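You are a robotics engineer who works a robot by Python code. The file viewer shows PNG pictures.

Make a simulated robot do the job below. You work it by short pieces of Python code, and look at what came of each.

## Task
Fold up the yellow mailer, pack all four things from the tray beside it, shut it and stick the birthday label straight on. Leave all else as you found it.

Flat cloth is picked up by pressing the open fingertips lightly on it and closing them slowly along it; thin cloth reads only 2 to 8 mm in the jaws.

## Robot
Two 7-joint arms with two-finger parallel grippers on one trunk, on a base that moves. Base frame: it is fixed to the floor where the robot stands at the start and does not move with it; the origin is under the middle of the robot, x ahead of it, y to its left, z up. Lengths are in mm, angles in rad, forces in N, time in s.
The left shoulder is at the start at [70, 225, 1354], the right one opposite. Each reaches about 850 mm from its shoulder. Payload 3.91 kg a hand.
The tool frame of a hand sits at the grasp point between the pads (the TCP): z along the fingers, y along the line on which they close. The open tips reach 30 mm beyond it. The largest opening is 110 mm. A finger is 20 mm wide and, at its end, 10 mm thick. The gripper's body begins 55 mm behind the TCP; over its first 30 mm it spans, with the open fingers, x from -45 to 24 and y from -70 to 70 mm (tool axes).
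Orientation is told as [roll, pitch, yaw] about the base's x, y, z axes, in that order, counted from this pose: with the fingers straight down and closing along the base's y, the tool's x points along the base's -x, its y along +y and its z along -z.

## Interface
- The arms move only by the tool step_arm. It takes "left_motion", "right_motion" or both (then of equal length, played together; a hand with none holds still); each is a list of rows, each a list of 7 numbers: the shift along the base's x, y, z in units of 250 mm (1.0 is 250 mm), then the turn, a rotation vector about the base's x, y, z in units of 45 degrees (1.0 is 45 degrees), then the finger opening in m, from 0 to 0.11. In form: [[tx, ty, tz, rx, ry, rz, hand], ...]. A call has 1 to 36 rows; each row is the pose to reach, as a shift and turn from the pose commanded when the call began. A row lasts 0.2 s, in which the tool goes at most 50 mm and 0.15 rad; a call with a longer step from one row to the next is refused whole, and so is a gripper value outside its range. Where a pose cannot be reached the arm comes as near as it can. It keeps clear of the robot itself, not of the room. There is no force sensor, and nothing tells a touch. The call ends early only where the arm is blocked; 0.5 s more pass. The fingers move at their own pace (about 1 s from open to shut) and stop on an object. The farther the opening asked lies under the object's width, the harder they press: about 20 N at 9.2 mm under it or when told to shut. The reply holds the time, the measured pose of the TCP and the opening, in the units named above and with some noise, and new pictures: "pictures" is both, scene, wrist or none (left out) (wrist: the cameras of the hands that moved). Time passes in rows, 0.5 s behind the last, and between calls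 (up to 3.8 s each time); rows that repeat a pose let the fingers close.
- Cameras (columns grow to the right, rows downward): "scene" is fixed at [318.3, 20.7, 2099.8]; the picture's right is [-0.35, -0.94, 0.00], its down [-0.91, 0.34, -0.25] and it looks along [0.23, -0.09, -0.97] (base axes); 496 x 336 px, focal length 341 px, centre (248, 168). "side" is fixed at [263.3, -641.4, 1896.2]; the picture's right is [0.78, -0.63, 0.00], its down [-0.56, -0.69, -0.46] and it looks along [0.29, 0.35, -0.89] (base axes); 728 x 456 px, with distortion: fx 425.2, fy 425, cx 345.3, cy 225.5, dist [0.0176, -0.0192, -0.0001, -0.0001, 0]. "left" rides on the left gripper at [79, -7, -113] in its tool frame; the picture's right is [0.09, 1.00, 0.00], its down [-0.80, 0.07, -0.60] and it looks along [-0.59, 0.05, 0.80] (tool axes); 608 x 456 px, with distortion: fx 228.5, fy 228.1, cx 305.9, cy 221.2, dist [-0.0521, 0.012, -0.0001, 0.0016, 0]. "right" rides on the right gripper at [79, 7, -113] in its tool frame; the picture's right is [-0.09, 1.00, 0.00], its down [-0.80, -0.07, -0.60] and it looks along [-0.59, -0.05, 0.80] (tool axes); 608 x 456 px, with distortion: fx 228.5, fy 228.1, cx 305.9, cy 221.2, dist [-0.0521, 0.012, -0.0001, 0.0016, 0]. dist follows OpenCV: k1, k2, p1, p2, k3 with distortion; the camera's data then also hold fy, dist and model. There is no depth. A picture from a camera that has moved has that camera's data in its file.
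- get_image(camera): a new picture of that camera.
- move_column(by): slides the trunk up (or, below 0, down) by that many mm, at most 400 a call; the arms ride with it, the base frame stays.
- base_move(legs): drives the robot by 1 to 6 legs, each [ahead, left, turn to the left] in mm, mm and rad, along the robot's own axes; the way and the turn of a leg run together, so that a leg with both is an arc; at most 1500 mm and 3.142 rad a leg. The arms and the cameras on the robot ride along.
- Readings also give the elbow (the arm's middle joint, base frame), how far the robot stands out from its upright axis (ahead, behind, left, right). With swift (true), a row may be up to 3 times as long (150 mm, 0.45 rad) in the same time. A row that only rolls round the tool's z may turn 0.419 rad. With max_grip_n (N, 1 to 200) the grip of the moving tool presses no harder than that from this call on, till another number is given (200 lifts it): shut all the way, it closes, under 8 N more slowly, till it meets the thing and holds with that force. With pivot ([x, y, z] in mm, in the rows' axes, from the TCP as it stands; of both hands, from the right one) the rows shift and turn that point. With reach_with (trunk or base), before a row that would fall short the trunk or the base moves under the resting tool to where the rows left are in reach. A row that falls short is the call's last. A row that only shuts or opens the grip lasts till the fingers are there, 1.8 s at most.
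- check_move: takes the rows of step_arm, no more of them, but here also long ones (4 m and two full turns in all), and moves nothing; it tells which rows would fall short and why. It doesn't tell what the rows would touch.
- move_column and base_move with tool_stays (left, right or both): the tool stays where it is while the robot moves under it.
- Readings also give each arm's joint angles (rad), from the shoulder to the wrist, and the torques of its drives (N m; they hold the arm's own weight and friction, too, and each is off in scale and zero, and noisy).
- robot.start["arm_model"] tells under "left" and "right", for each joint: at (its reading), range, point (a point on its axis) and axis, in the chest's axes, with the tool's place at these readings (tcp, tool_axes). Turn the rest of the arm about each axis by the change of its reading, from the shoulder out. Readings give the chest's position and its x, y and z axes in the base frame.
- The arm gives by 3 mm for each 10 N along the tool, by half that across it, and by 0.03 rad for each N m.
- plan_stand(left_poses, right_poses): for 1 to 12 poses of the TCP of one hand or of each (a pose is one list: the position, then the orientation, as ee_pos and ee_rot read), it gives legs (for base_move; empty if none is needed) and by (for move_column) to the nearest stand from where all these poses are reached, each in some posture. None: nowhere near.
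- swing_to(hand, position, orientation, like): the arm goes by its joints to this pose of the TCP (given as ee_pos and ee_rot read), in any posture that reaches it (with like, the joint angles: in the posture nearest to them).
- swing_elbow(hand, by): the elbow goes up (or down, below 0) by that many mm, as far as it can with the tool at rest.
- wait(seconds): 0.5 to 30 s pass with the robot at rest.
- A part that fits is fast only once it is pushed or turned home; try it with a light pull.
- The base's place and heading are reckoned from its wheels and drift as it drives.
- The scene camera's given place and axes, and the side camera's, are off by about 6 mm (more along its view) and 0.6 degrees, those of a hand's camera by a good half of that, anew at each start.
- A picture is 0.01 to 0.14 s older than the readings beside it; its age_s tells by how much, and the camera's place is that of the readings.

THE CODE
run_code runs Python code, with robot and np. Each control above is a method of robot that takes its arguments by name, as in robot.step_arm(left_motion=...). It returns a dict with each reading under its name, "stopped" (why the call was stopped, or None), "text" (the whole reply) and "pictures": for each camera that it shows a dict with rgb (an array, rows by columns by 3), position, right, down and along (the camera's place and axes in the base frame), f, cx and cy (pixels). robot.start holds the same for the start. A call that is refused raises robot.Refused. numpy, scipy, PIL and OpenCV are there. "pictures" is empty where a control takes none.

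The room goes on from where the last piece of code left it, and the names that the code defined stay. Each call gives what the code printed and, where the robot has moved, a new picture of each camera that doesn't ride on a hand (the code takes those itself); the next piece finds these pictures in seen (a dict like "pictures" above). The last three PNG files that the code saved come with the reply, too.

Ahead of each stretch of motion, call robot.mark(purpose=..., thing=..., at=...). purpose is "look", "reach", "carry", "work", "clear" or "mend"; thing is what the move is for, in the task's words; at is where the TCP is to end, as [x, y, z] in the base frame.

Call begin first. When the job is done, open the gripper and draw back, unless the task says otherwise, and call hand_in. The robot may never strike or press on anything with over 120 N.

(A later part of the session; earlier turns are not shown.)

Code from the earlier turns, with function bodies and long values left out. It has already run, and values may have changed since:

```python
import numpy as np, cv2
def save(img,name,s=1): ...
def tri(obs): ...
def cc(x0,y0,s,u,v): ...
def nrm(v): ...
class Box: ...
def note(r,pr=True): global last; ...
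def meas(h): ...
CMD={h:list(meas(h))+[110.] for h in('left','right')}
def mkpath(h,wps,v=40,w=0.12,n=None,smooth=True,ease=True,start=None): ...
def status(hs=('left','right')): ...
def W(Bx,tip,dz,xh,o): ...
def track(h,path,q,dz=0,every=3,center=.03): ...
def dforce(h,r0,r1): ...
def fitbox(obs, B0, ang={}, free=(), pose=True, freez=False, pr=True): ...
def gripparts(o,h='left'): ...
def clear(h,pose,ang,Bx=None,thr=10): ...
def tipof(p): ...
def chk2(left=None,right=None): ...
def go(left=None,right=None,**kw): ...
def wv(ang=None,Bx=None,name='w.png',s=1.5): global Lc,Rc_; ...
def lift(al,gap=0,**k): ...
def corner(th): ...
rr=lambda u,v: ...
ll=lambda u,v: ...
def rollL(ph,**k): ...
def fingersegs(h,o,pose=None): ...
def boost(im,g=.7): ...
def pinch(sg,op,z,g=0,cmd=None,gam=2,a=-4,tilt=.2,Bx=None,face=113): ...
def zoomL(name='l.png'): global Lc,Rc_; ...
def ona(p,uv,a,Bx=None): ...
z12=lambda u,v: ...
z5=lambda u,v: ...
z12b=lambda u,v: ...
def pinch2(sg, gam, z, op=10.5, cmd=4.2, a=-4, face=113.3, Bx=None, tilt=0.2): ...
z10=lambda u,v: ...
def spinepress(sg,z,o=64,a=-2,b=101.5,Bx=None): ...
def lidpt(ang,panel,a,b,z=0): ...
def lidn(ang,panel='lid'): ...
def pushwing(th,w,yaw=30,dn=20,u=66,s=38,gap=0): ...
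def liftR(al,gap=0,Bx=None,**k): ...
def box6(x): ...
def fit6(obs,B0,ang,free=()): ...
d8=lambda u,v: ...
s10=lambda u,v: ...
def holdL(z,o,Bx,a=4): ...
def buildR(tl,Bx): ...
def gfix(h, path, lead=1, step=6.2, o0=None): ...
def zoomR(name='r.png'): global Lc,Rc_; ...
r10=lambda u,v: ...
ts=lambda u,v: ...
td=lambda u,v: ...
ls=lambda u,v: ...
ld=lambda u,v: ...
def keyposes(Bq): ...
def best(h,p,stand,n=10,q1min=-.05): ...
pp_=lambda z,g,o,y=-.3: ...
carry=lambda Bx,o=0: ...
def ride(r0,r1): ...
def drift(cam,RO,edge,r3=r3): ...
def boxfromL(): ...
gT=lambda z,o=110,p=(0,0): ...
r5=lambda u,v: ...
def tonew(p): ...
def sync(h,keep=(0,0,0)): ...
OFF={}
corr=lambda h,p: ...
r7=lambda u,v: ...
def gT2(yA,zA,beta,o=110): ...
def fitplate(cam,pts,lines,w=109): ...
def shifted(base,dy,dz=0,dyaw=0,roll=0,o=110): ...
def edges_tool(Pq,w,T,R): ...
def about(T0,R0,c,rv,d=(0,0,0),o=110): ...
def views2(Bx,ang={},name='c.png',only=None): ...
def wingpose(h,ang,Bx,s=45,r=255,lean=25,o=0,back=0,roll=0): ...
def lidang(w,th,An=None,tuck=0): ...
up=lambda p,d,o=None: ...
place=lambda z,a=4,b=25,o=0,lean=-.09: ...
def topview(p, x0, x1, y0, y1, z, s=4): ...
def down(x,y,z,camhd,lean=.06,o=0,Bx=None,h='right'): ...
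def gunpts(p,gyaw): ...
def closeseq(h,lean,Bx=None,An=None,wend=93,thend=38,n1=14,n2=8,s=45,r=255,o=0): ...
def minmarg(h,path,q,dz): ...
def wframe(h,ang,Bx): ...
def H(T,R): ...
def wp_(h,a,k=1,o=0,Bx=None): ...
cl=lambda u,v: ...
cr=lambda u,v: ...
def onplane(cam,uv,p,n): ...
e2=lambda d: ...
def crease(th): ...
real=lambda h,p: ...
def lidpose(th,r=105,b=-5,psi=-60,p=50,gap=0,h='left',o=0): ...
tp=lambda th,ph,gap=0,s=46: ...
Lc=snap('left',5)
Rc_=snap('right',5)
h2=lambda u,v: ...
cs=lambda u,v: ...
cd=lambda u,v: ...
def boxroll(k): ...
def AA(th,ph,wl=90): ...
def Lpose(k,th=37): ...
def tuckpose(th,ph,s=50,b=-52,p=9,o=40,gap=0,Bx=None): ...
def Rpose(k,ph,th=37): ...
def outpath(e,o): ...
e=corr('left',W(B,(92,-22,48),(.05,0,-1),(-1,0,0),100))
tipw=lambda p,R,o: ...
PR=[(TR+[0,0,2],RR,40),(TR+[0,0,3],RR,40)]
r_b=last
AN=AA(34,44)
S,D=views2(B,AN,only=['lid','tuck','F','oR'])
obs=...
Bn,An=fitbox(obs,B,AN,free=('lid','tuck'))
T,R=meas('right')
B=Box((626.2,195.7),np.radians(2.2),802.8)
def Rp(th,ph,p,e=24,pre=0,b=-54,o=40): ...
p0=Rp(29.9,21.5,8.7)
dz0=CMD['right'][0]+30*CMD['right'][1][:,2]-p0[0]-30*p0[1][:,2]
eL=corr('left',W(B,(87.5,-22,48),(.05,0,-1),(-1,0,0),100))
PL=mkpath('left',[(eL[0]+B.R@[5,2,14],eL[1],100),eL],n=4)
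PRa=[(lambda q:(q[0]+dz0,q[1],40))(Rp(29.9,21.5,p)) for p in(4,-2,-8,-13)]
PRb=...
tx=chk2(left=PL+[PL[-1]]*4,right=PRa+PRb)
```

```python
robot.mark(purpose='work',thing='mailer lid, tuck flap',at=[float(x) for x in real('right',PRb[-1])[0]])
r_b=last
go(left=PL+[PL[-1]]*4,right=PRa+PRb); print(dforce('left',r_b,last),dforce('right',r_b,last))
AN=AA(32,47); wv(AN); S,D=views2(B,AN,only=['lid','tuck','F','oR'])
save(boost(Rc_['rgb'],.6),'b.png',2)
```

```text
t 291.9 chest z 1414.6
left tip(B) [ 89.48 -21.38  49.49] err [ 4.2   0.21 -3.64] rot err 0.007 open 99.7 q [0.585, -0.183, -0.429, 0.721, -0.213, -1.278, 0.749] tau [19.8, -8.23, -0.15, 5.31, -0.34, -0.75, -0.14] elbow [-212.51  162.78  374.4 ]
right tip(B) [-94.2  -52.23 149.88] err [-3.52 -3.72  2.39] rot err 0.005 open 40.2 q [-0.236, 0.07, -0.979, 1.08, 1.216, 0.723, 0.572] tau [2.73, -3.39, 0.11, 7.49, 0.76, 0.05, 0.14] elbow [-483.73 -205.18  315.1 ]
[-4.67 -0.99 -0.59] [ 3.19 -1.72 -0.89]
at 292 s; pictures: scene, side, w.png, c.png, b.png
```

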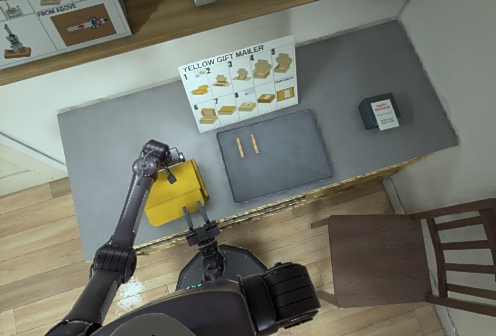

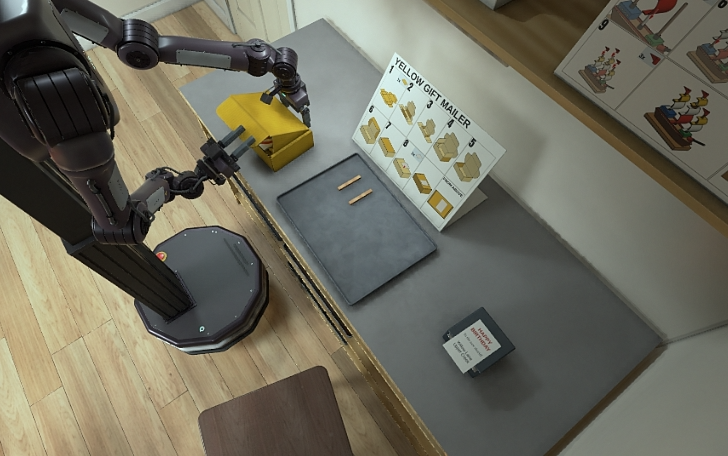

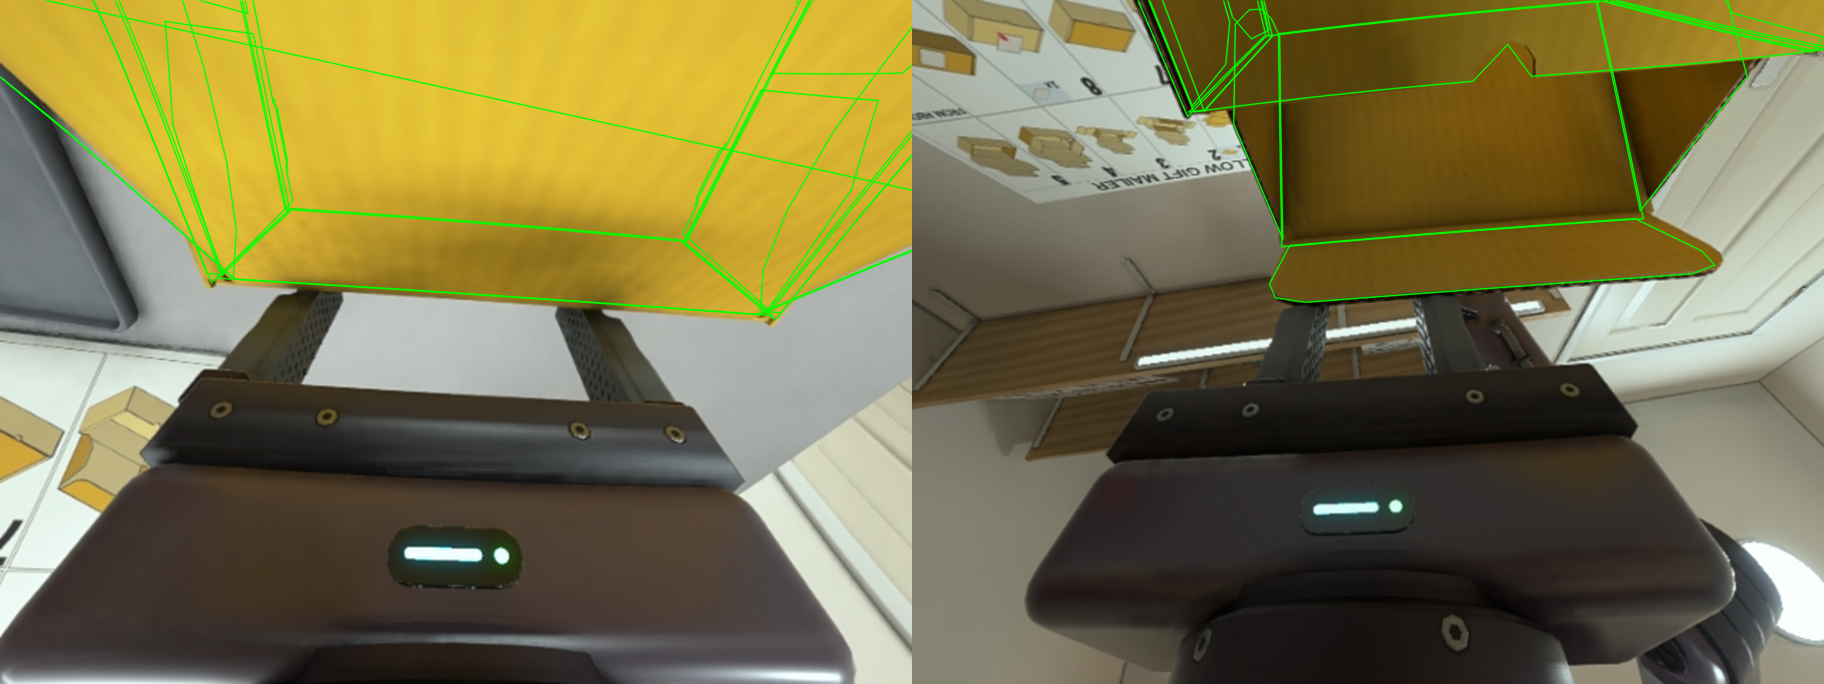

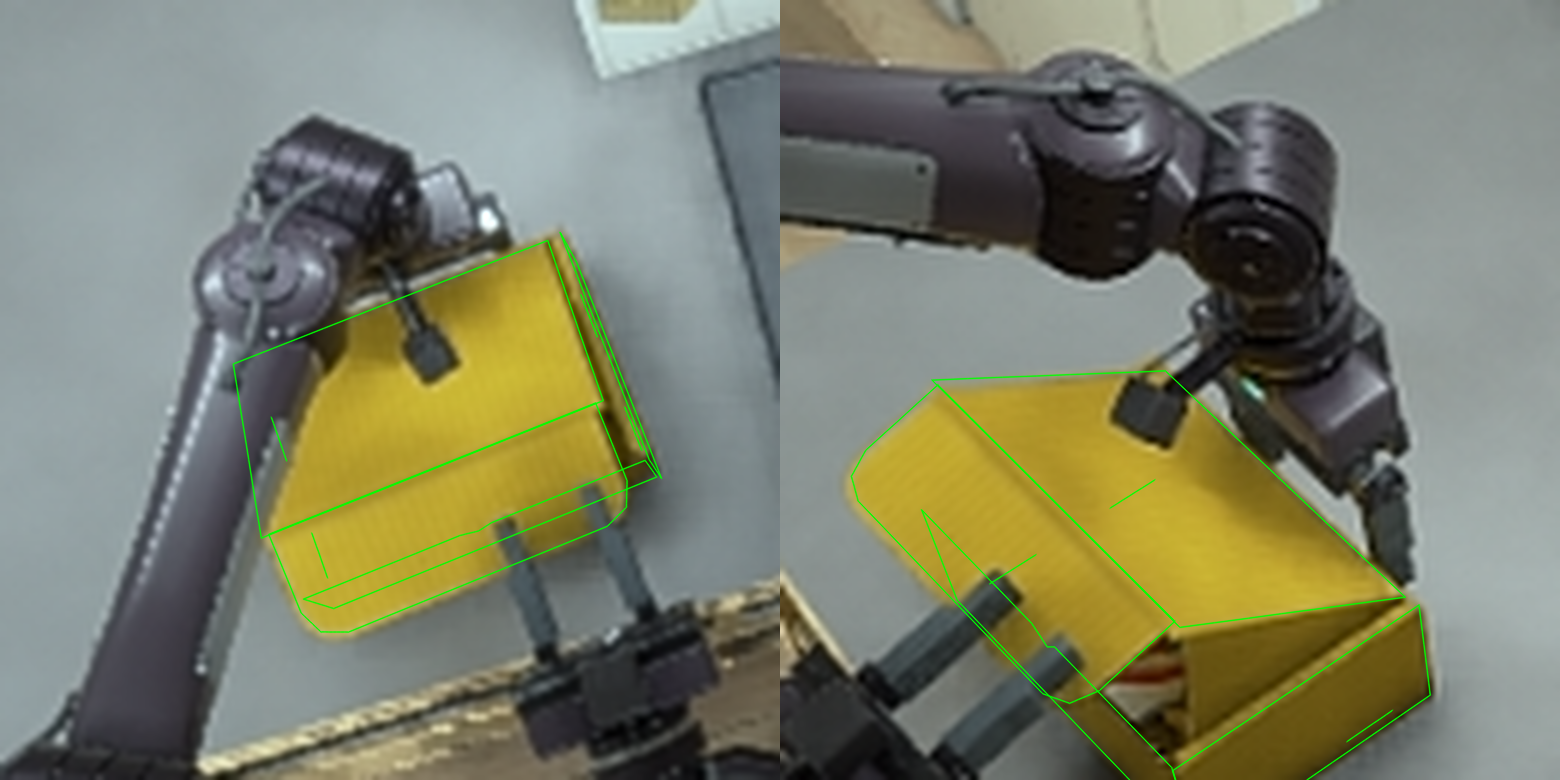

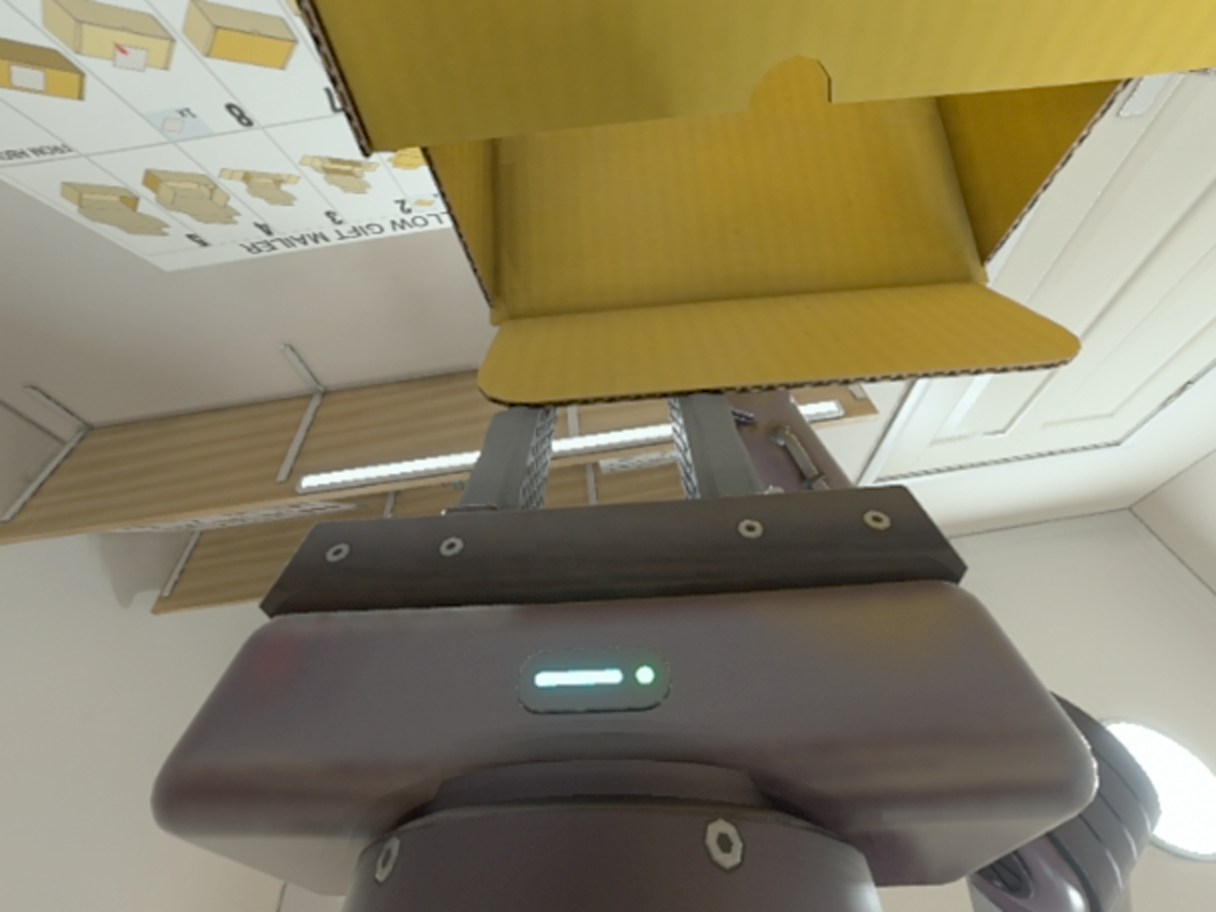

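```python
sq=[(32.3,56,-14,4),(32.6,67,-14,4.5),(33,78,-12,5),(33,89,-9,5),(33,99,-6,5),(33,107,-3,5),(33,112,-1,5)]
PR=[(lambda q:(q[0]+dz0,q[1],40))(Rp(th,ph,p,pre=pr)) for th,ph,p,pr in sq]
print([B.l(p[0]+OFF['right']+30*p[1][:,2]).round(1).tolist() for p in PR]); tx=chk2(right=PR); print(tx)
for p,s_ in zip(PR,sq): print({k:v for k,v in clear('right',real('right',p),AA(s_[0],s_[1]),thr=30).items() if 'tuck' not in k and 'lid' not in k})
if 'every row' in tx:
    robot.mark(purpose='work',thing='mailer lid, tuck flap',at=[float(x) for x in real('right',PR[-1])[0]])
    go(right=PR); status(['left']); print(dforce('left',r_b,last),dforce('right',r_b,last))
    AN=AA(33,112); wv(AN); S,D=views2(B,AN,only=['lid','tuck','F','oR'])
    save(boost(Rc_['rgb'],.6),'b.png',2)
```

```text
[[-86.7, -54.2, 143.9], [-82.4, -54.2, 137.6], [-76.6, -54.2, 132.3], [-70.3, -54.2, 127.1], [-63.7, -54.2, 123.4], [-57.9, -54.2, 121.2], [-54.1, -54.2, 120.2]]
every row is in reach
{}
{}
{'fin-:wR': 29, 'cam:TABLE': 29}
{'fin-:wR': 24, 'cam:TABLE': 29}
{'fin-:wR': 20, 'cam:TABLE': 30}
{'fin-:wR': 18}
{'fin-:wR': 18}
t 293.8 chest z 1413.6
right tip(B) [-52.81 -54.6  118.25] err [ 2.27 -5.93  0.04] rot err 0.003 open 40.2 q [-0.188, 0.136, -1.004, 1.199, 1.051, 0.421, 0.452] tau [1.58, -2.8, -0.77, 7.57, 0.57, 0.49, 0.1] elbow [-471.72 -228.46  315.9 ]
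t 293.8 chest z 1413.6
left tip(B) [ 88.68 -20.67  47.24] err [ 3.45  0.89 -5.88] rot err 0.010 open 99.6 q [0.579, -0.183, -0.429, 0.726, -0.216, -1.283, 0.749] tau [20.43, -7.48, 0.72, 6.0, -0.16, -0.38, -0.09] elbow [-212.89  163.29  377.  ]
[-2.08 -0.96 -1.16] [ 0.51 -0.23 -0.37]
at 294 s; pictures: scene, side, w.png, c.png, b.png
```

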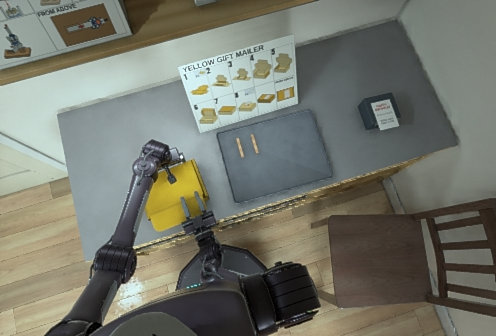

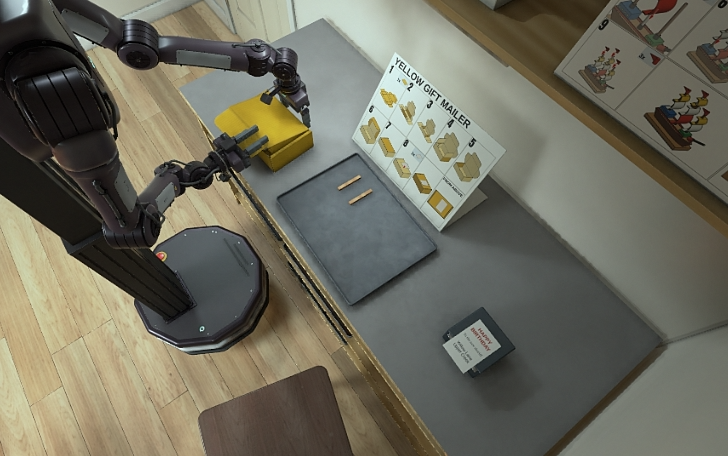

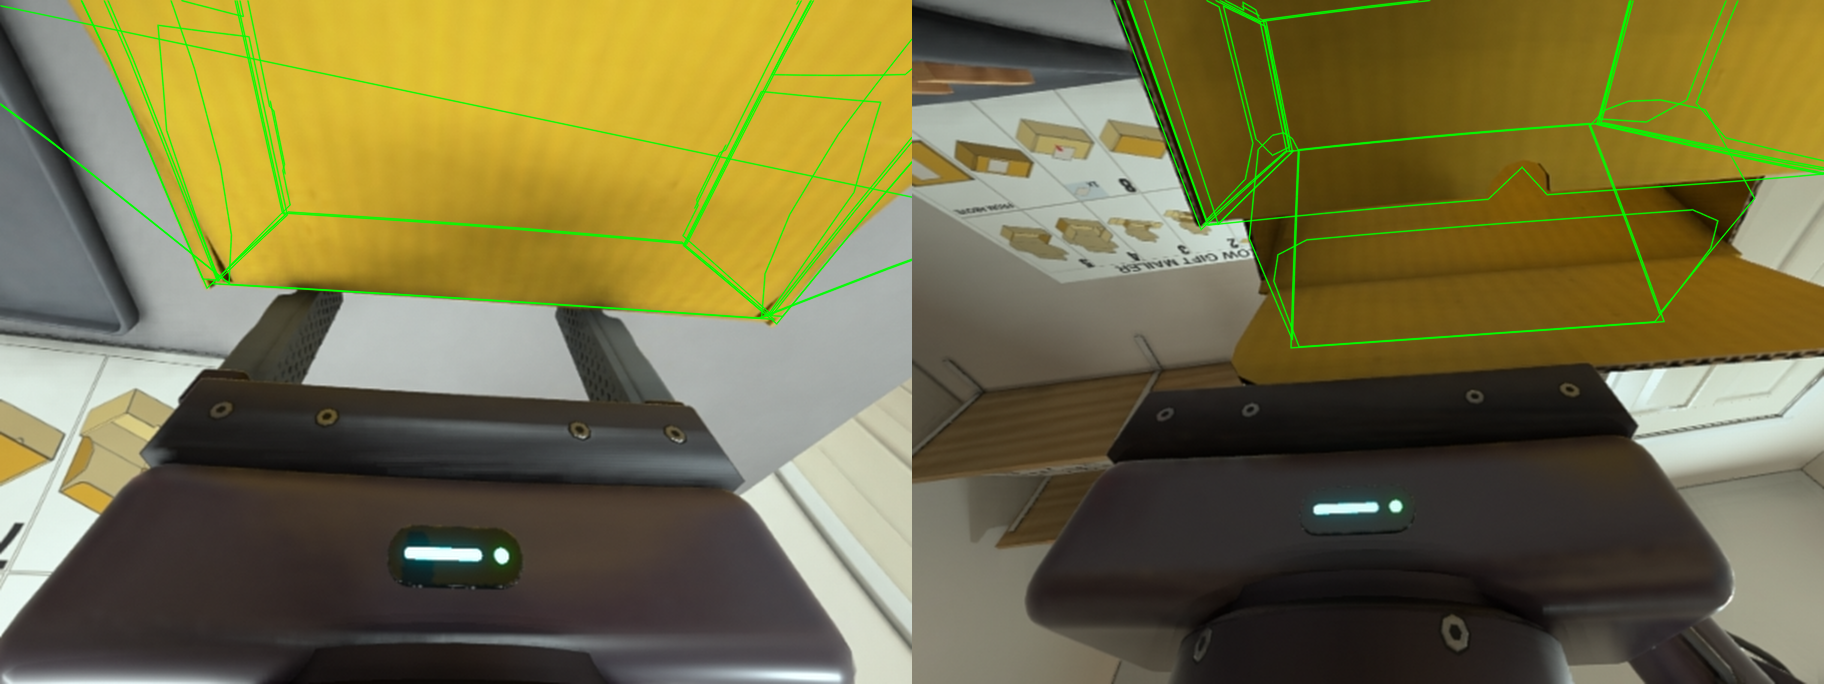

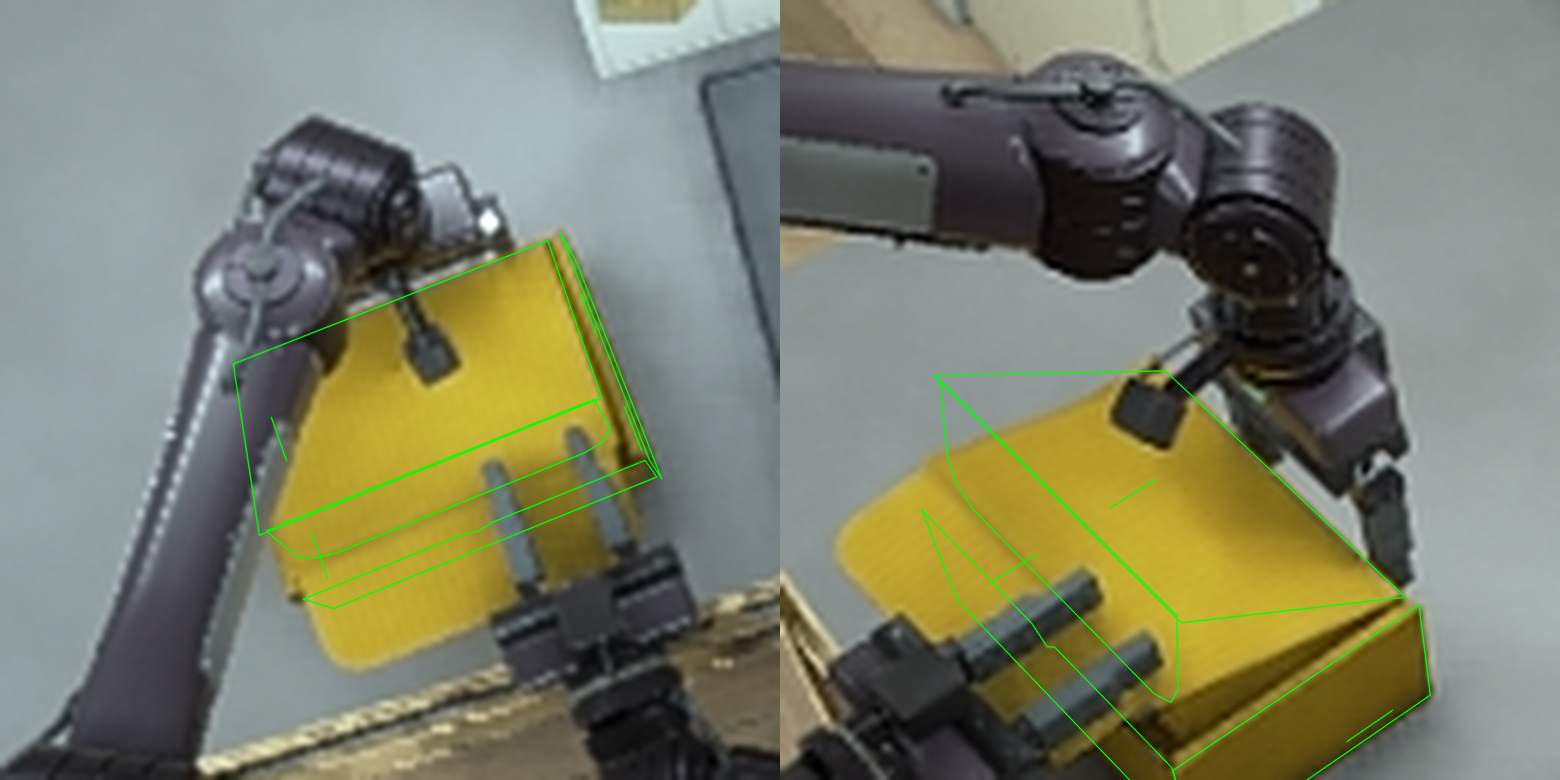

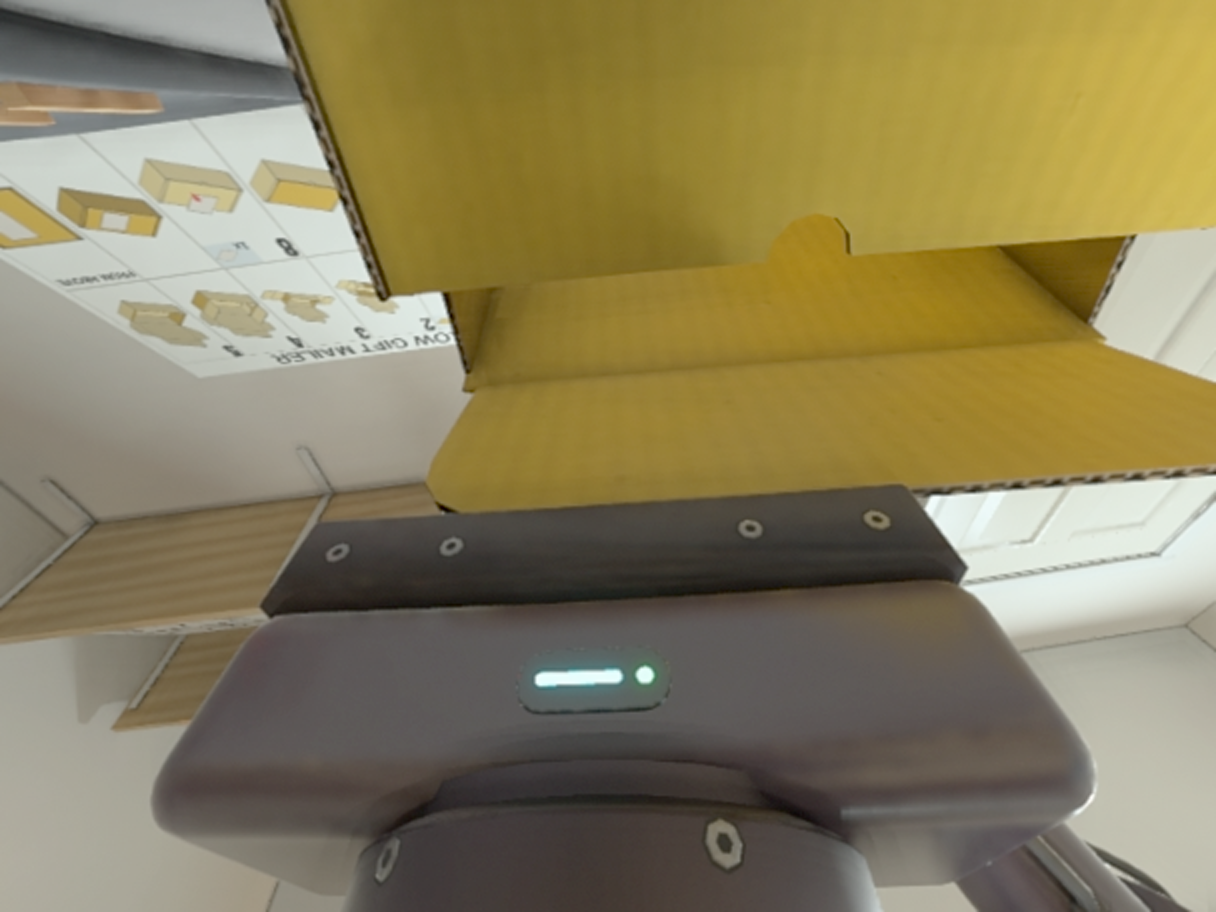

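```python
OFF['left']=np.array([2.3,0,-5.2]); OFF['right']=np.array([1.,-5.6,1.5])
def Ltwo(zl,a_l=36,back=(89,12,50),o=110):
    # backstop finger (left one) behind the back wall, other fingertip centre at height zl over a=a_l
    Pb=np.array(back,float); Lf_=o+10; da=a_l-Pb[0]; dz=zl-Pb[2]; db=-np.sqrt(Lf_**2-da**2-dz**2); Pf=Pb+[da,db,dz]
    y=nrm(Pb-Pf); x=nrm(np.array([-y[1],y[0],0])); x=x if x[0]<0 else -x; z=np.cross(x,y); z=z if z[2]<0 else -z
    z=nrm(z-x*.05)
    return corr('left',W(B,(Pb+Pf)/2,z,x,o))
from scipy.spatial import cKDTree
def fingerpts(p,h='left'):
    T,R,o=real(h,p); P=gripparts(o,h); return {k:B.l(T+v@R.T) for k,v in P.items()}
for zl in(118,100,85):
    p=Ltwo(zl); F=fingerpts(p); print(zl,B.R.T@p[1][:,2],clear('left',real('left',p),AA(38 if zl>110 else 20 if zl>90 else 0,110),thr=14))
    for k in('fin+','fin-'):
        X=F[k]; m=X[:,2]<75; print('  ',k,'min a under the wall top',X[m][X[m][:,0].argmin()] if m.any() else None,'lowest',X[X[:,2].argmin()])
PL=mkpath('left',[Ltwo(118)],v=20,w=.12)
print(chk2(left=PL+[Ltwo(100),Ltwo(85)])); track('left',PL+[Ltwo(100),Ltwo(85)],last['left_joint angles'],every=4)
for p in PL: print(clear('left',real('left',p),AA(20,20),thr=6))
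```

```text
118 [-0.26 -0.5  -0.82] {'fin+:B': 3, 'fin+:lid': 9, 'fin-:lid': 5}
   fin+ min a under the wall top [78.21 13.64 52.42] lowest [82.63 20.59 46.76]
   fin- min a under the wall top None lowest [ 29.63 -62.88 114.76]
100 [-0.16 -0.39 -0.91] {'fin+:B': 2, 'fin+:lid': 6, 'fin-:lid': 8}
   fin+ min a under the wall top [77.96 12.7  51.63] lowest [82.38 20.64 47.46]
   fin- min a under the wall top None lowest [ 29.38 -74.7   97.46]
85 [-0.09 -0.28 -0.96] {'fin+:B': 2, 'fin+:lid': 4, 'fin-:lid': 11}
   fin+ min a under the wall top [77.87 12.24 50.98] lowest [82.28 20.72 48.06]
   fin- min a under the wall top None lowest [ 29.28 -81.09  83.06]
every row is in reach
left 0 [0.55, -0.17, -0.37, 0.78, -0.31, -1.29, 0.75] err 0.0 marg 0.23 elbow [-218.77  167.92  370.14] w5 [ 24.89  41.24 291.29] w6 [ 76.15 -11.1  275.35]
left 4 [0.6, -0.18, 0.05, 0.69, -0.82, -1.28, 0.59] err 0.0 marg 0.22 elbow [-204.7   173.35  378.72] w5 [ 58.16 116.18 282.42] w6 [ 98.11  52.86 278.44]
left 8 [0.63, -0.17, 0.03, 0.64, -0.95, -1.24, 0.58] err 0.0 marg 0.23 elbow [-197.1   176.18  383.94] w5 [ 63.73 117.74 282.99] w6 [ 95.17  49.75 279.9 ]
left 9 [0.59, -0.16, -0.15, 0.74, -0.85, -1.24, 0.65] err 0.0 marg 0.24 elbow [-208.58  176.28  374.94] w5 [ 51.13  91.72 291.06] w6 [ 80.13  23.08 282.83]
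{'fin+:B': 2, 'fin+:lid': 2, 'fin-:B': 1, 'fin-:lid': 1}
{'fin+:B': 3, 'fin+:lid': 3, 'fin-:B': 0, 'fin-:lid': 0}
{'fin+:B': 4, 'fin+:lid': 5, 'fin-:B': 0, 'fin-:lid': 0}
{'fin+:B': 4, 'fin+:lid': 6, 'fin-:lid': 0}
{'fin+:B': 4}
{'fin+:B': 4}
{'fin+:B': 3}
{'fin+:B': 3}
at 294 s; pictures: scene, side
```

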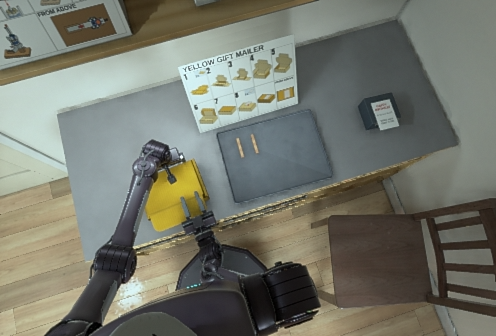

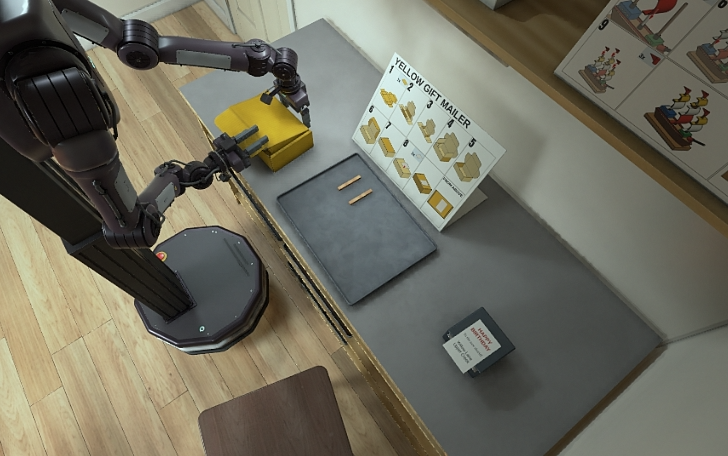

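```python
def Rh(a,z,p=5,b=8,o=40): return corr('right',W(B,(a,b,z),e2(-p),e2(-p-90),o))
PL=mkpath('left',[Ltwo(92,a_l=93,back=(91,22,50)),Ltwo(116,a_l=66,back=(90,15,50)),Ltwo(120)],v=20,w=.12)
PL=[(p[0],p[1],110) for p in PL]
for p in PL: print(clear('left',real('left',p),AA(25,20),thr=5),end='')
PR=mkpath('right',[Rh(-62,143,3,-48),Rh(-105,152,5,-18),Rh(-148,140,5,8)],v=26)
tx=chk2(left=PL+[PL[-1]]*(len(PR)-len(PL)),right=PR+[PR[-1]]*(len(PL)-len(PR))); print(len(PL),len(PR),tx, chk2(right=PR+[Rh(-145,95),Rh(-60,95)]))
if 'every row' in tx:
    robot.mark(purpose='mend',thing='mailer lid, tuck flap',at=[float(x) for x in real('right',PR[-1])[0]])
    go(left=PL,right=PR); r_b=last
    AN=AA(20,20); wv(None); S,D=views2(None)
    save(boost(Rc_['rgb'],.6),'b.png',2)
```

```text
{'fin+:B': 3, 'fin+:lid': 3, 'fin-:B': 4, 'fin-:lid': 3}{'fin+:B': 4, 'fin+:lid': 4}{'fin+:B': 4, 'fin+:lid': 4}{'fin+:B': 5, 'fin+:lid': 5}{}{'fin+:B': 4}{'fin+:B': 4}{'fin+:B': 3}{'fin+:B': 3}{'fin+:B': 3}10 6 every row is in reach every row is in reach
t 297.0 chest z 1414.5
left tip(B) [ 63.11 -32.28  85.14] err [ 2.89 -3.6  -4.97] rot err 0.006 open 109.4 q [0.761, -0.157, 0.318, 0.375, -0.89, -1.299, 0.283] tau [25.02, -3.33, -0.31, 4.75, -0.8, -0.11, 0.05] elbow [-168.21  180.09  410.4 ]
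right tip(B) [-146.75    8.14  139.35] err [ 2.03 -5.45  0.82] rot err 0.004 open 40.2 q [-0.361, 0.122, -1.161, 1.374, 1.166, 0.368, 0.288] tau [-1.07, -4.4, -2.8, 8.25, 0.56, 0.75, 0.03] elbow [-520.91 -219.57  327.9 ]
at 297 s; pictures: scene, side, w.png, c.png, b.png
```

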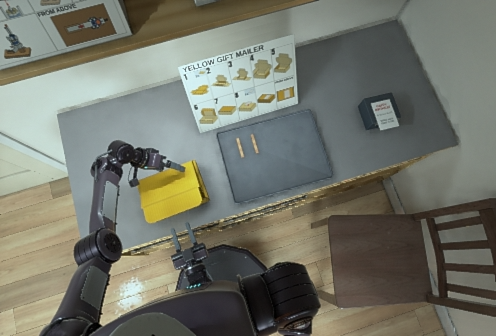

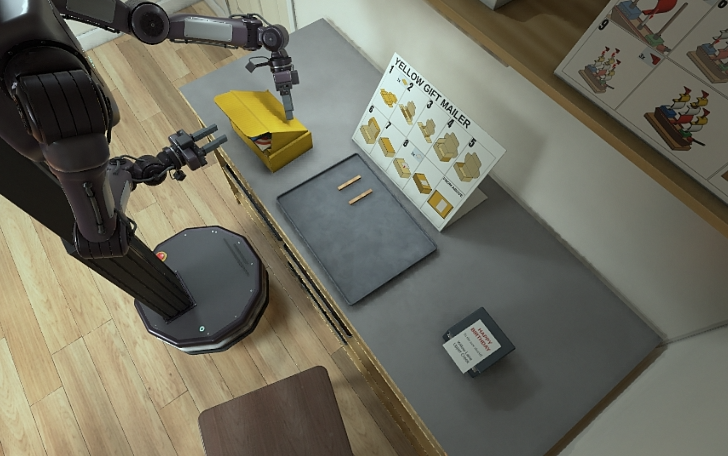

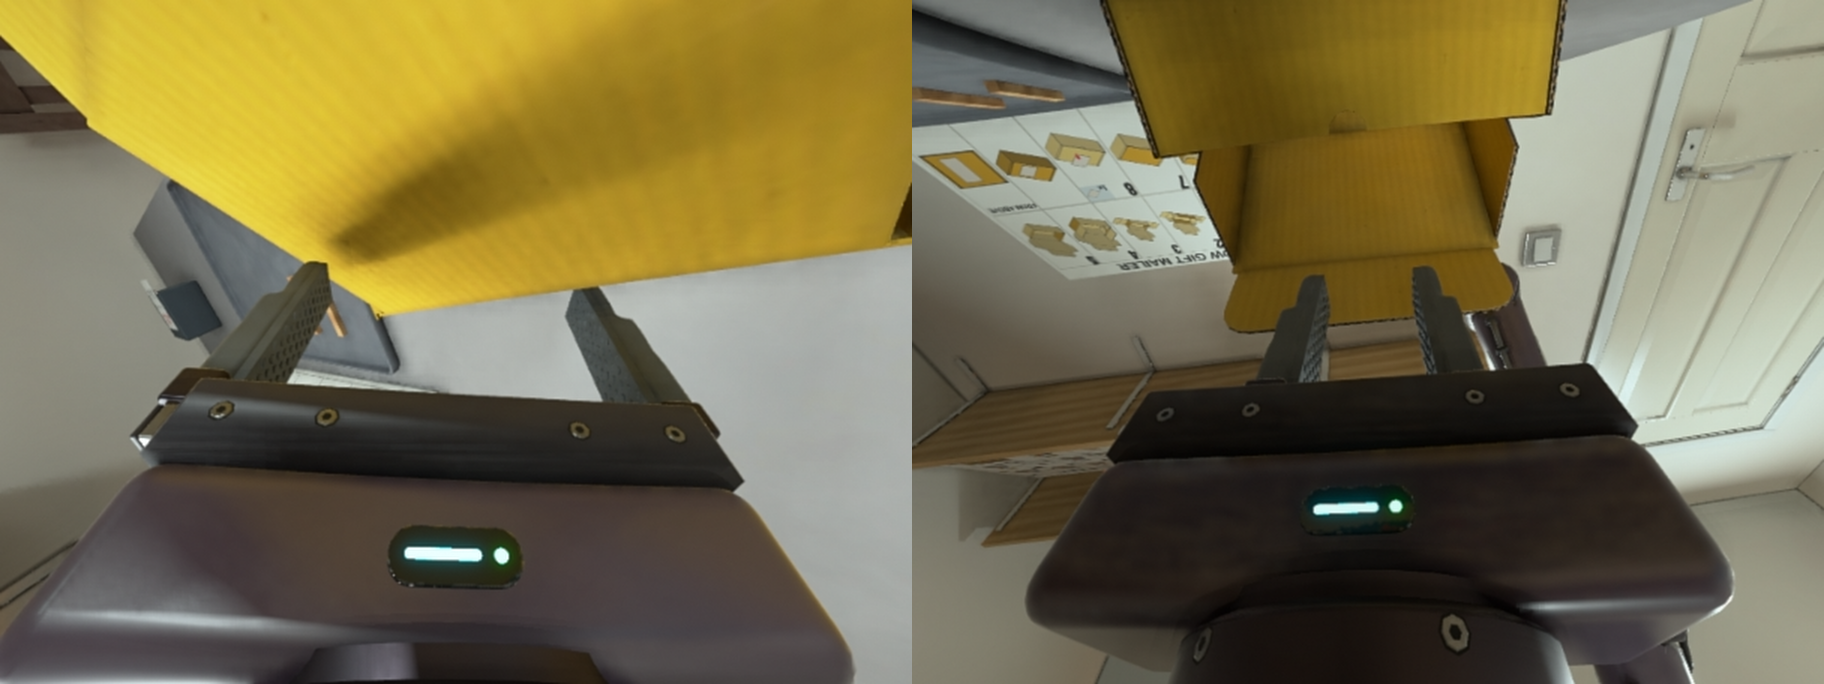

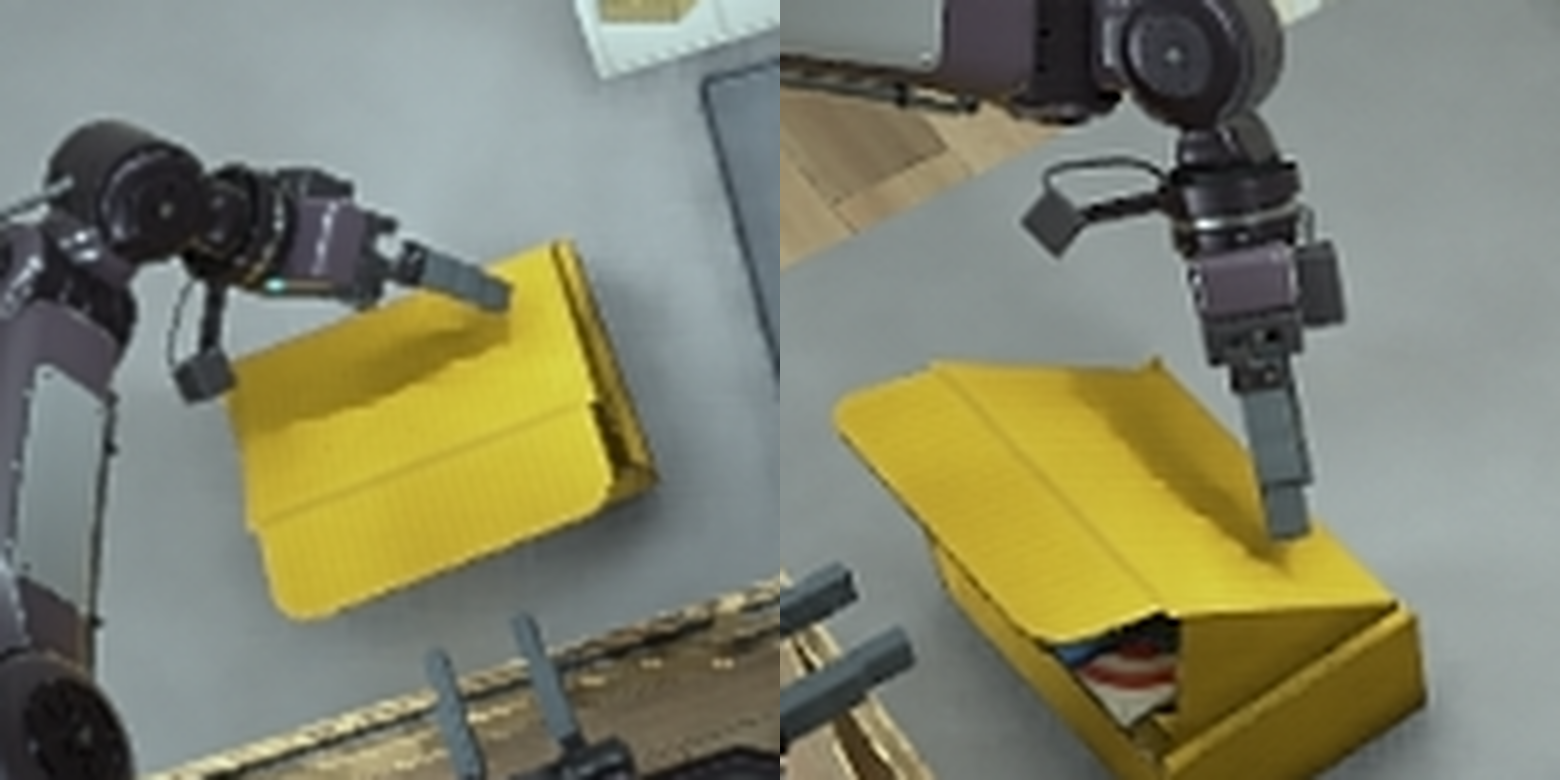

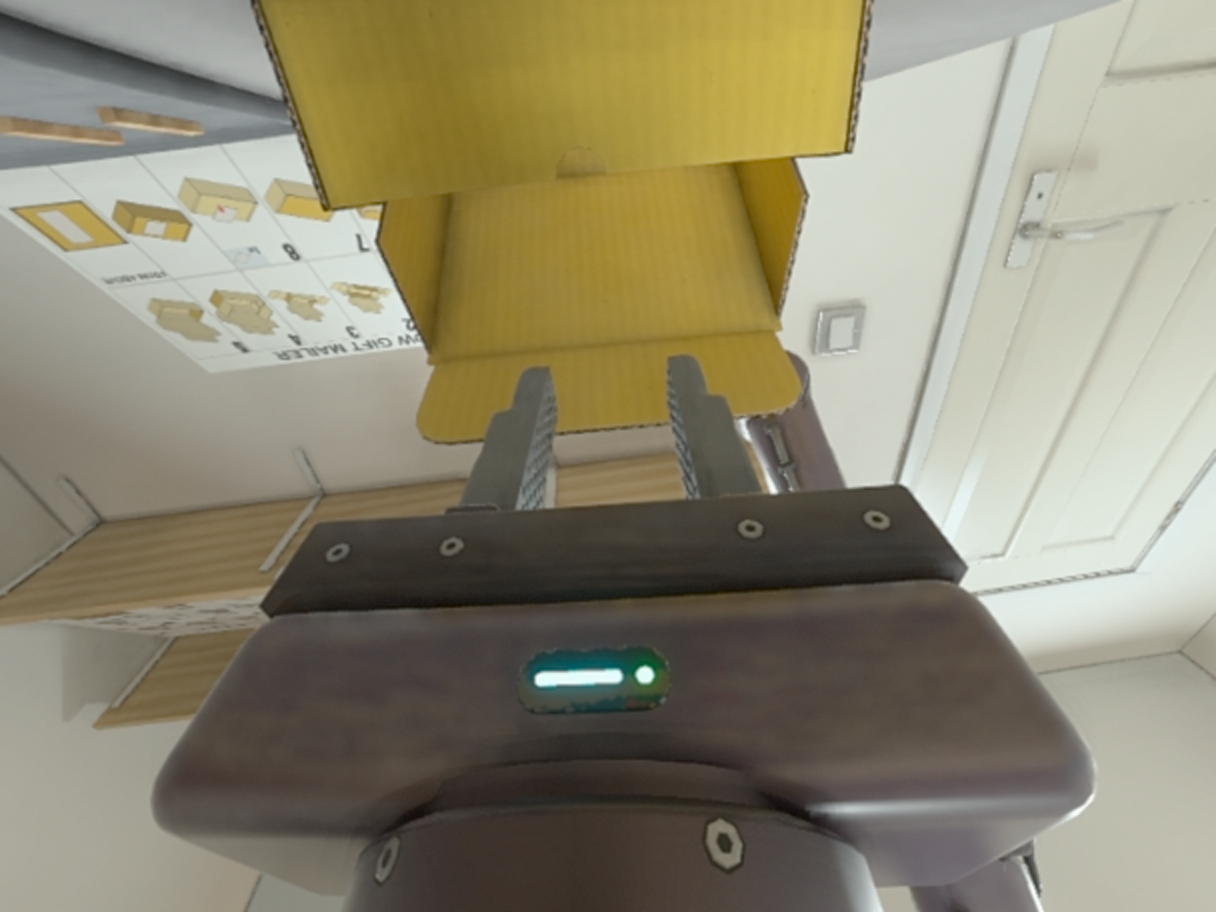

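```python
w15=lambda u,v:np.array([u,v])/1.5-1/6
obs=[(Lc,'oR',(77.5,-185.5,-1),w15(379,317)),(Lc,'B',((149.3,-100,-2.5),(149.3,100,-2.5)),w15(880,246)),
(Rc_,'oR',(-77.5,-185.5,-1),h2(323,211)),(Rc_,'oL',(-77.5,185.5,-1),h2(852,153)),(Rc_,'oR',((-77.5,-112,-1),(-77.5,-185.5,-1)),h2(252,5)),(Rc_,'oL',((-77.5,112,-1),(-77.5,185.5,-1)),h2(873,5)),
(Rc_,'lid',(297,-102,0),h2(429,364)),(Rc_,'lid',(297,102,0),h2(781,329)),
(Rc_,'tuck',((363,-70,-1),(363,70,-1)),h2(460,442)),(Rc_,'tuck',((363,-70,-1),(363,70,-1)),h2(760,414)),
(D,'oL',(77.5,185.5,-1),cc(205,30,6,1157-780,356)),(D,'lid',(297,-102.5,-2),cc(205,30,6,1180-780,614)),(D,'lid',(297,102.5,-2),cc(205,30,6,931-780,362)),(D,'oR',(77.5,-112,-1),cc(205,30,6,1428-780,701)),(S,'oR',(77.5,-185.5,-1),cc(100,120,6,568,240)),
(D,'tuck',((363,-70,-2),(363,70,-2)),cc(205,30,6,930-780,528)),(S,'tuck',((363,-70,-2),(363,70,-2)),cc(100,120,6,450,566))]
Bn,An=fitbox(obs,B,AN,free=('lid','tuck'))
print('theta',90-An['lid'],'tip',lidpt(An,'tuck',363,0,-1.2), crease(90-An['lid'])+65*e2(180-(90-An['lid'])+An['tuck']))
for h in('left','right'):
    T,R=meas(h); print(h,Bn.l(T+30*R[:,2]),Bn.R.T@R[:,2],Bn.R.T@R[:,1])
print(Bn.l(tri([(Rc_,h2(460,442)),(D,cc(205,30,6,1040-780,637))])) if 0 else '')
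```

```text
c [623.63 195.24 802.8 ] yaw 1.15 in Tb [ 148.69 -382.63    2.28] 4.00 {'B': 90.0, 'eBL': 90.0, 'F': 89.2, 'eFL': 90.0, 'eFR': 90.0, 'eBR': 90.0, 'lid': 54.5, 'wR': 90.0, 'oL': 90.0, 'iL': 180.0, 'sL': 90.0, 'oR': 90.0, 'iR': 180.0, 'sR': 90.0, 'wL': 90.0, 'tuck': 20.2} res [0.6 0.3 0.9 0.4 0.1 0.2 1.  0.3 0.8 0.4 0.6 0.4 1.  0.3 0.5 0.8 0.3]
theta 35.49380380955579 tip [-107.57    0.    176.99] [-106.37    0.    175.53]
left [ 66.27 -30.71  85.14] [-0.26 -0.52 -0.81] [ 0.43  0.69 -0.58]
right [-144.3     5.86  139.35] [ 1.    0.02 -0.09] [-0.02  1.    0.  ]
at 297 s; pictures: none, as the robot has not moved
```

```python
B=Box(Bn.c[:2],Bn.yaw,802.8); sync('left'); sync('right'); OFF['right']=np.array([1.3,-5.5,1.3]); print(OFF)
def crease(th): return np.array([76,0,73.])+148*e2(180-th)
def Re(th,ph,p,pre=0,b=8,up=1.5):
    E=crease(th)+66*e2(180-th+ph)+1.2*e2(90-th+ph); E=E+pre*nrm(np.array([76,0,73.])-E)
    return corr('right',W(B,E+up*e2(90-p)+[0,b,0],e2(-p),e2(-p-90),40))
PA=mkpath('right',[Re(35.5,20.2,20,-22),Re(35.5,20.2,25,-6)],v=22,w=.1)
sq=[(35.5,20.2,26,0),(36.5,28,26,1.5),(37,38,24,2.5),(37,49,21,3),(37,60,18,3)]
PB=[Re(*s_) for s_ in sq]
PL=[Ltwo(121,back=(88.5,12,50))]
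print([B.l(p[0]+OFF['right']+30*p[1][:,2]).round(1).tolist() for p in PA+PB]); tx=chk2(left=PL*len(PA+PB),right=PA+PB); print(tx)
if 'every row' in tx:
    robot.mark(purpose='work',thing='mailer lid, tuck flap',at=[float(x) for x in real('right',PB[-1])[0]])
    go(left=PL,right=PA+PB); print(dforce('left',r_b,last),dforce('right',r_b,last))
    AN=AA(37,60); wv(AN); S,D=views2(B,AN,only=['lid','tuck','F','oR'])
```

```text
{'right': array([ 1.3, -5.5,  1.3]), 'left': array([ 3.02, -3.49, -4.97])}
[[-144.5, 6.5, 156.7], [-140.1, 7.3, 177.6], [-130.8, 7.9, 189.5], [-121.1, 8.1, 187.6], [-112.4, 8.0, 181.8], [-107.2, 8.0, 178.9], [-106.1, 8.0, 172.6], [-105.3, 8.0, 162.4], [-103.7, 8.0, 149.8], [-100.1, 8.0, 137.8]]
every row is in reach
t 299.4 chest z 1414.6
left tip(B) [ 63.51 -27.28  85.96] err [ 3.98 -2.34 -4.34] rot err 0.018 open 109.9 q [0.759, -0.15, 0.325, 0.377, -0.918, -1.306, 0.276] tau [21.79, -5.24, 0.25, 3.96, -1.08, -0.58, 0.3] elbow [-169.17  178.8   407.1 ]
right tip(B) [-102.15    8.32  136.35] err [-0.82 -5.16 -0.13] rot err 0.002 open 40.2 q [-0.314, 0.14, -1.119, 1.555, 1.056, 0.017, 0.133] tau [2.55, -5.49, -0.68, 8.73, 0.28, 0.87, 0.07] elbow [-502.12 -233.29  323.5 ]
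[-3.81 -0.92 -0.73] [ 9.38  1.16 -2.45]
at 299 s; pictures: scene, side, w.png, c.png
```

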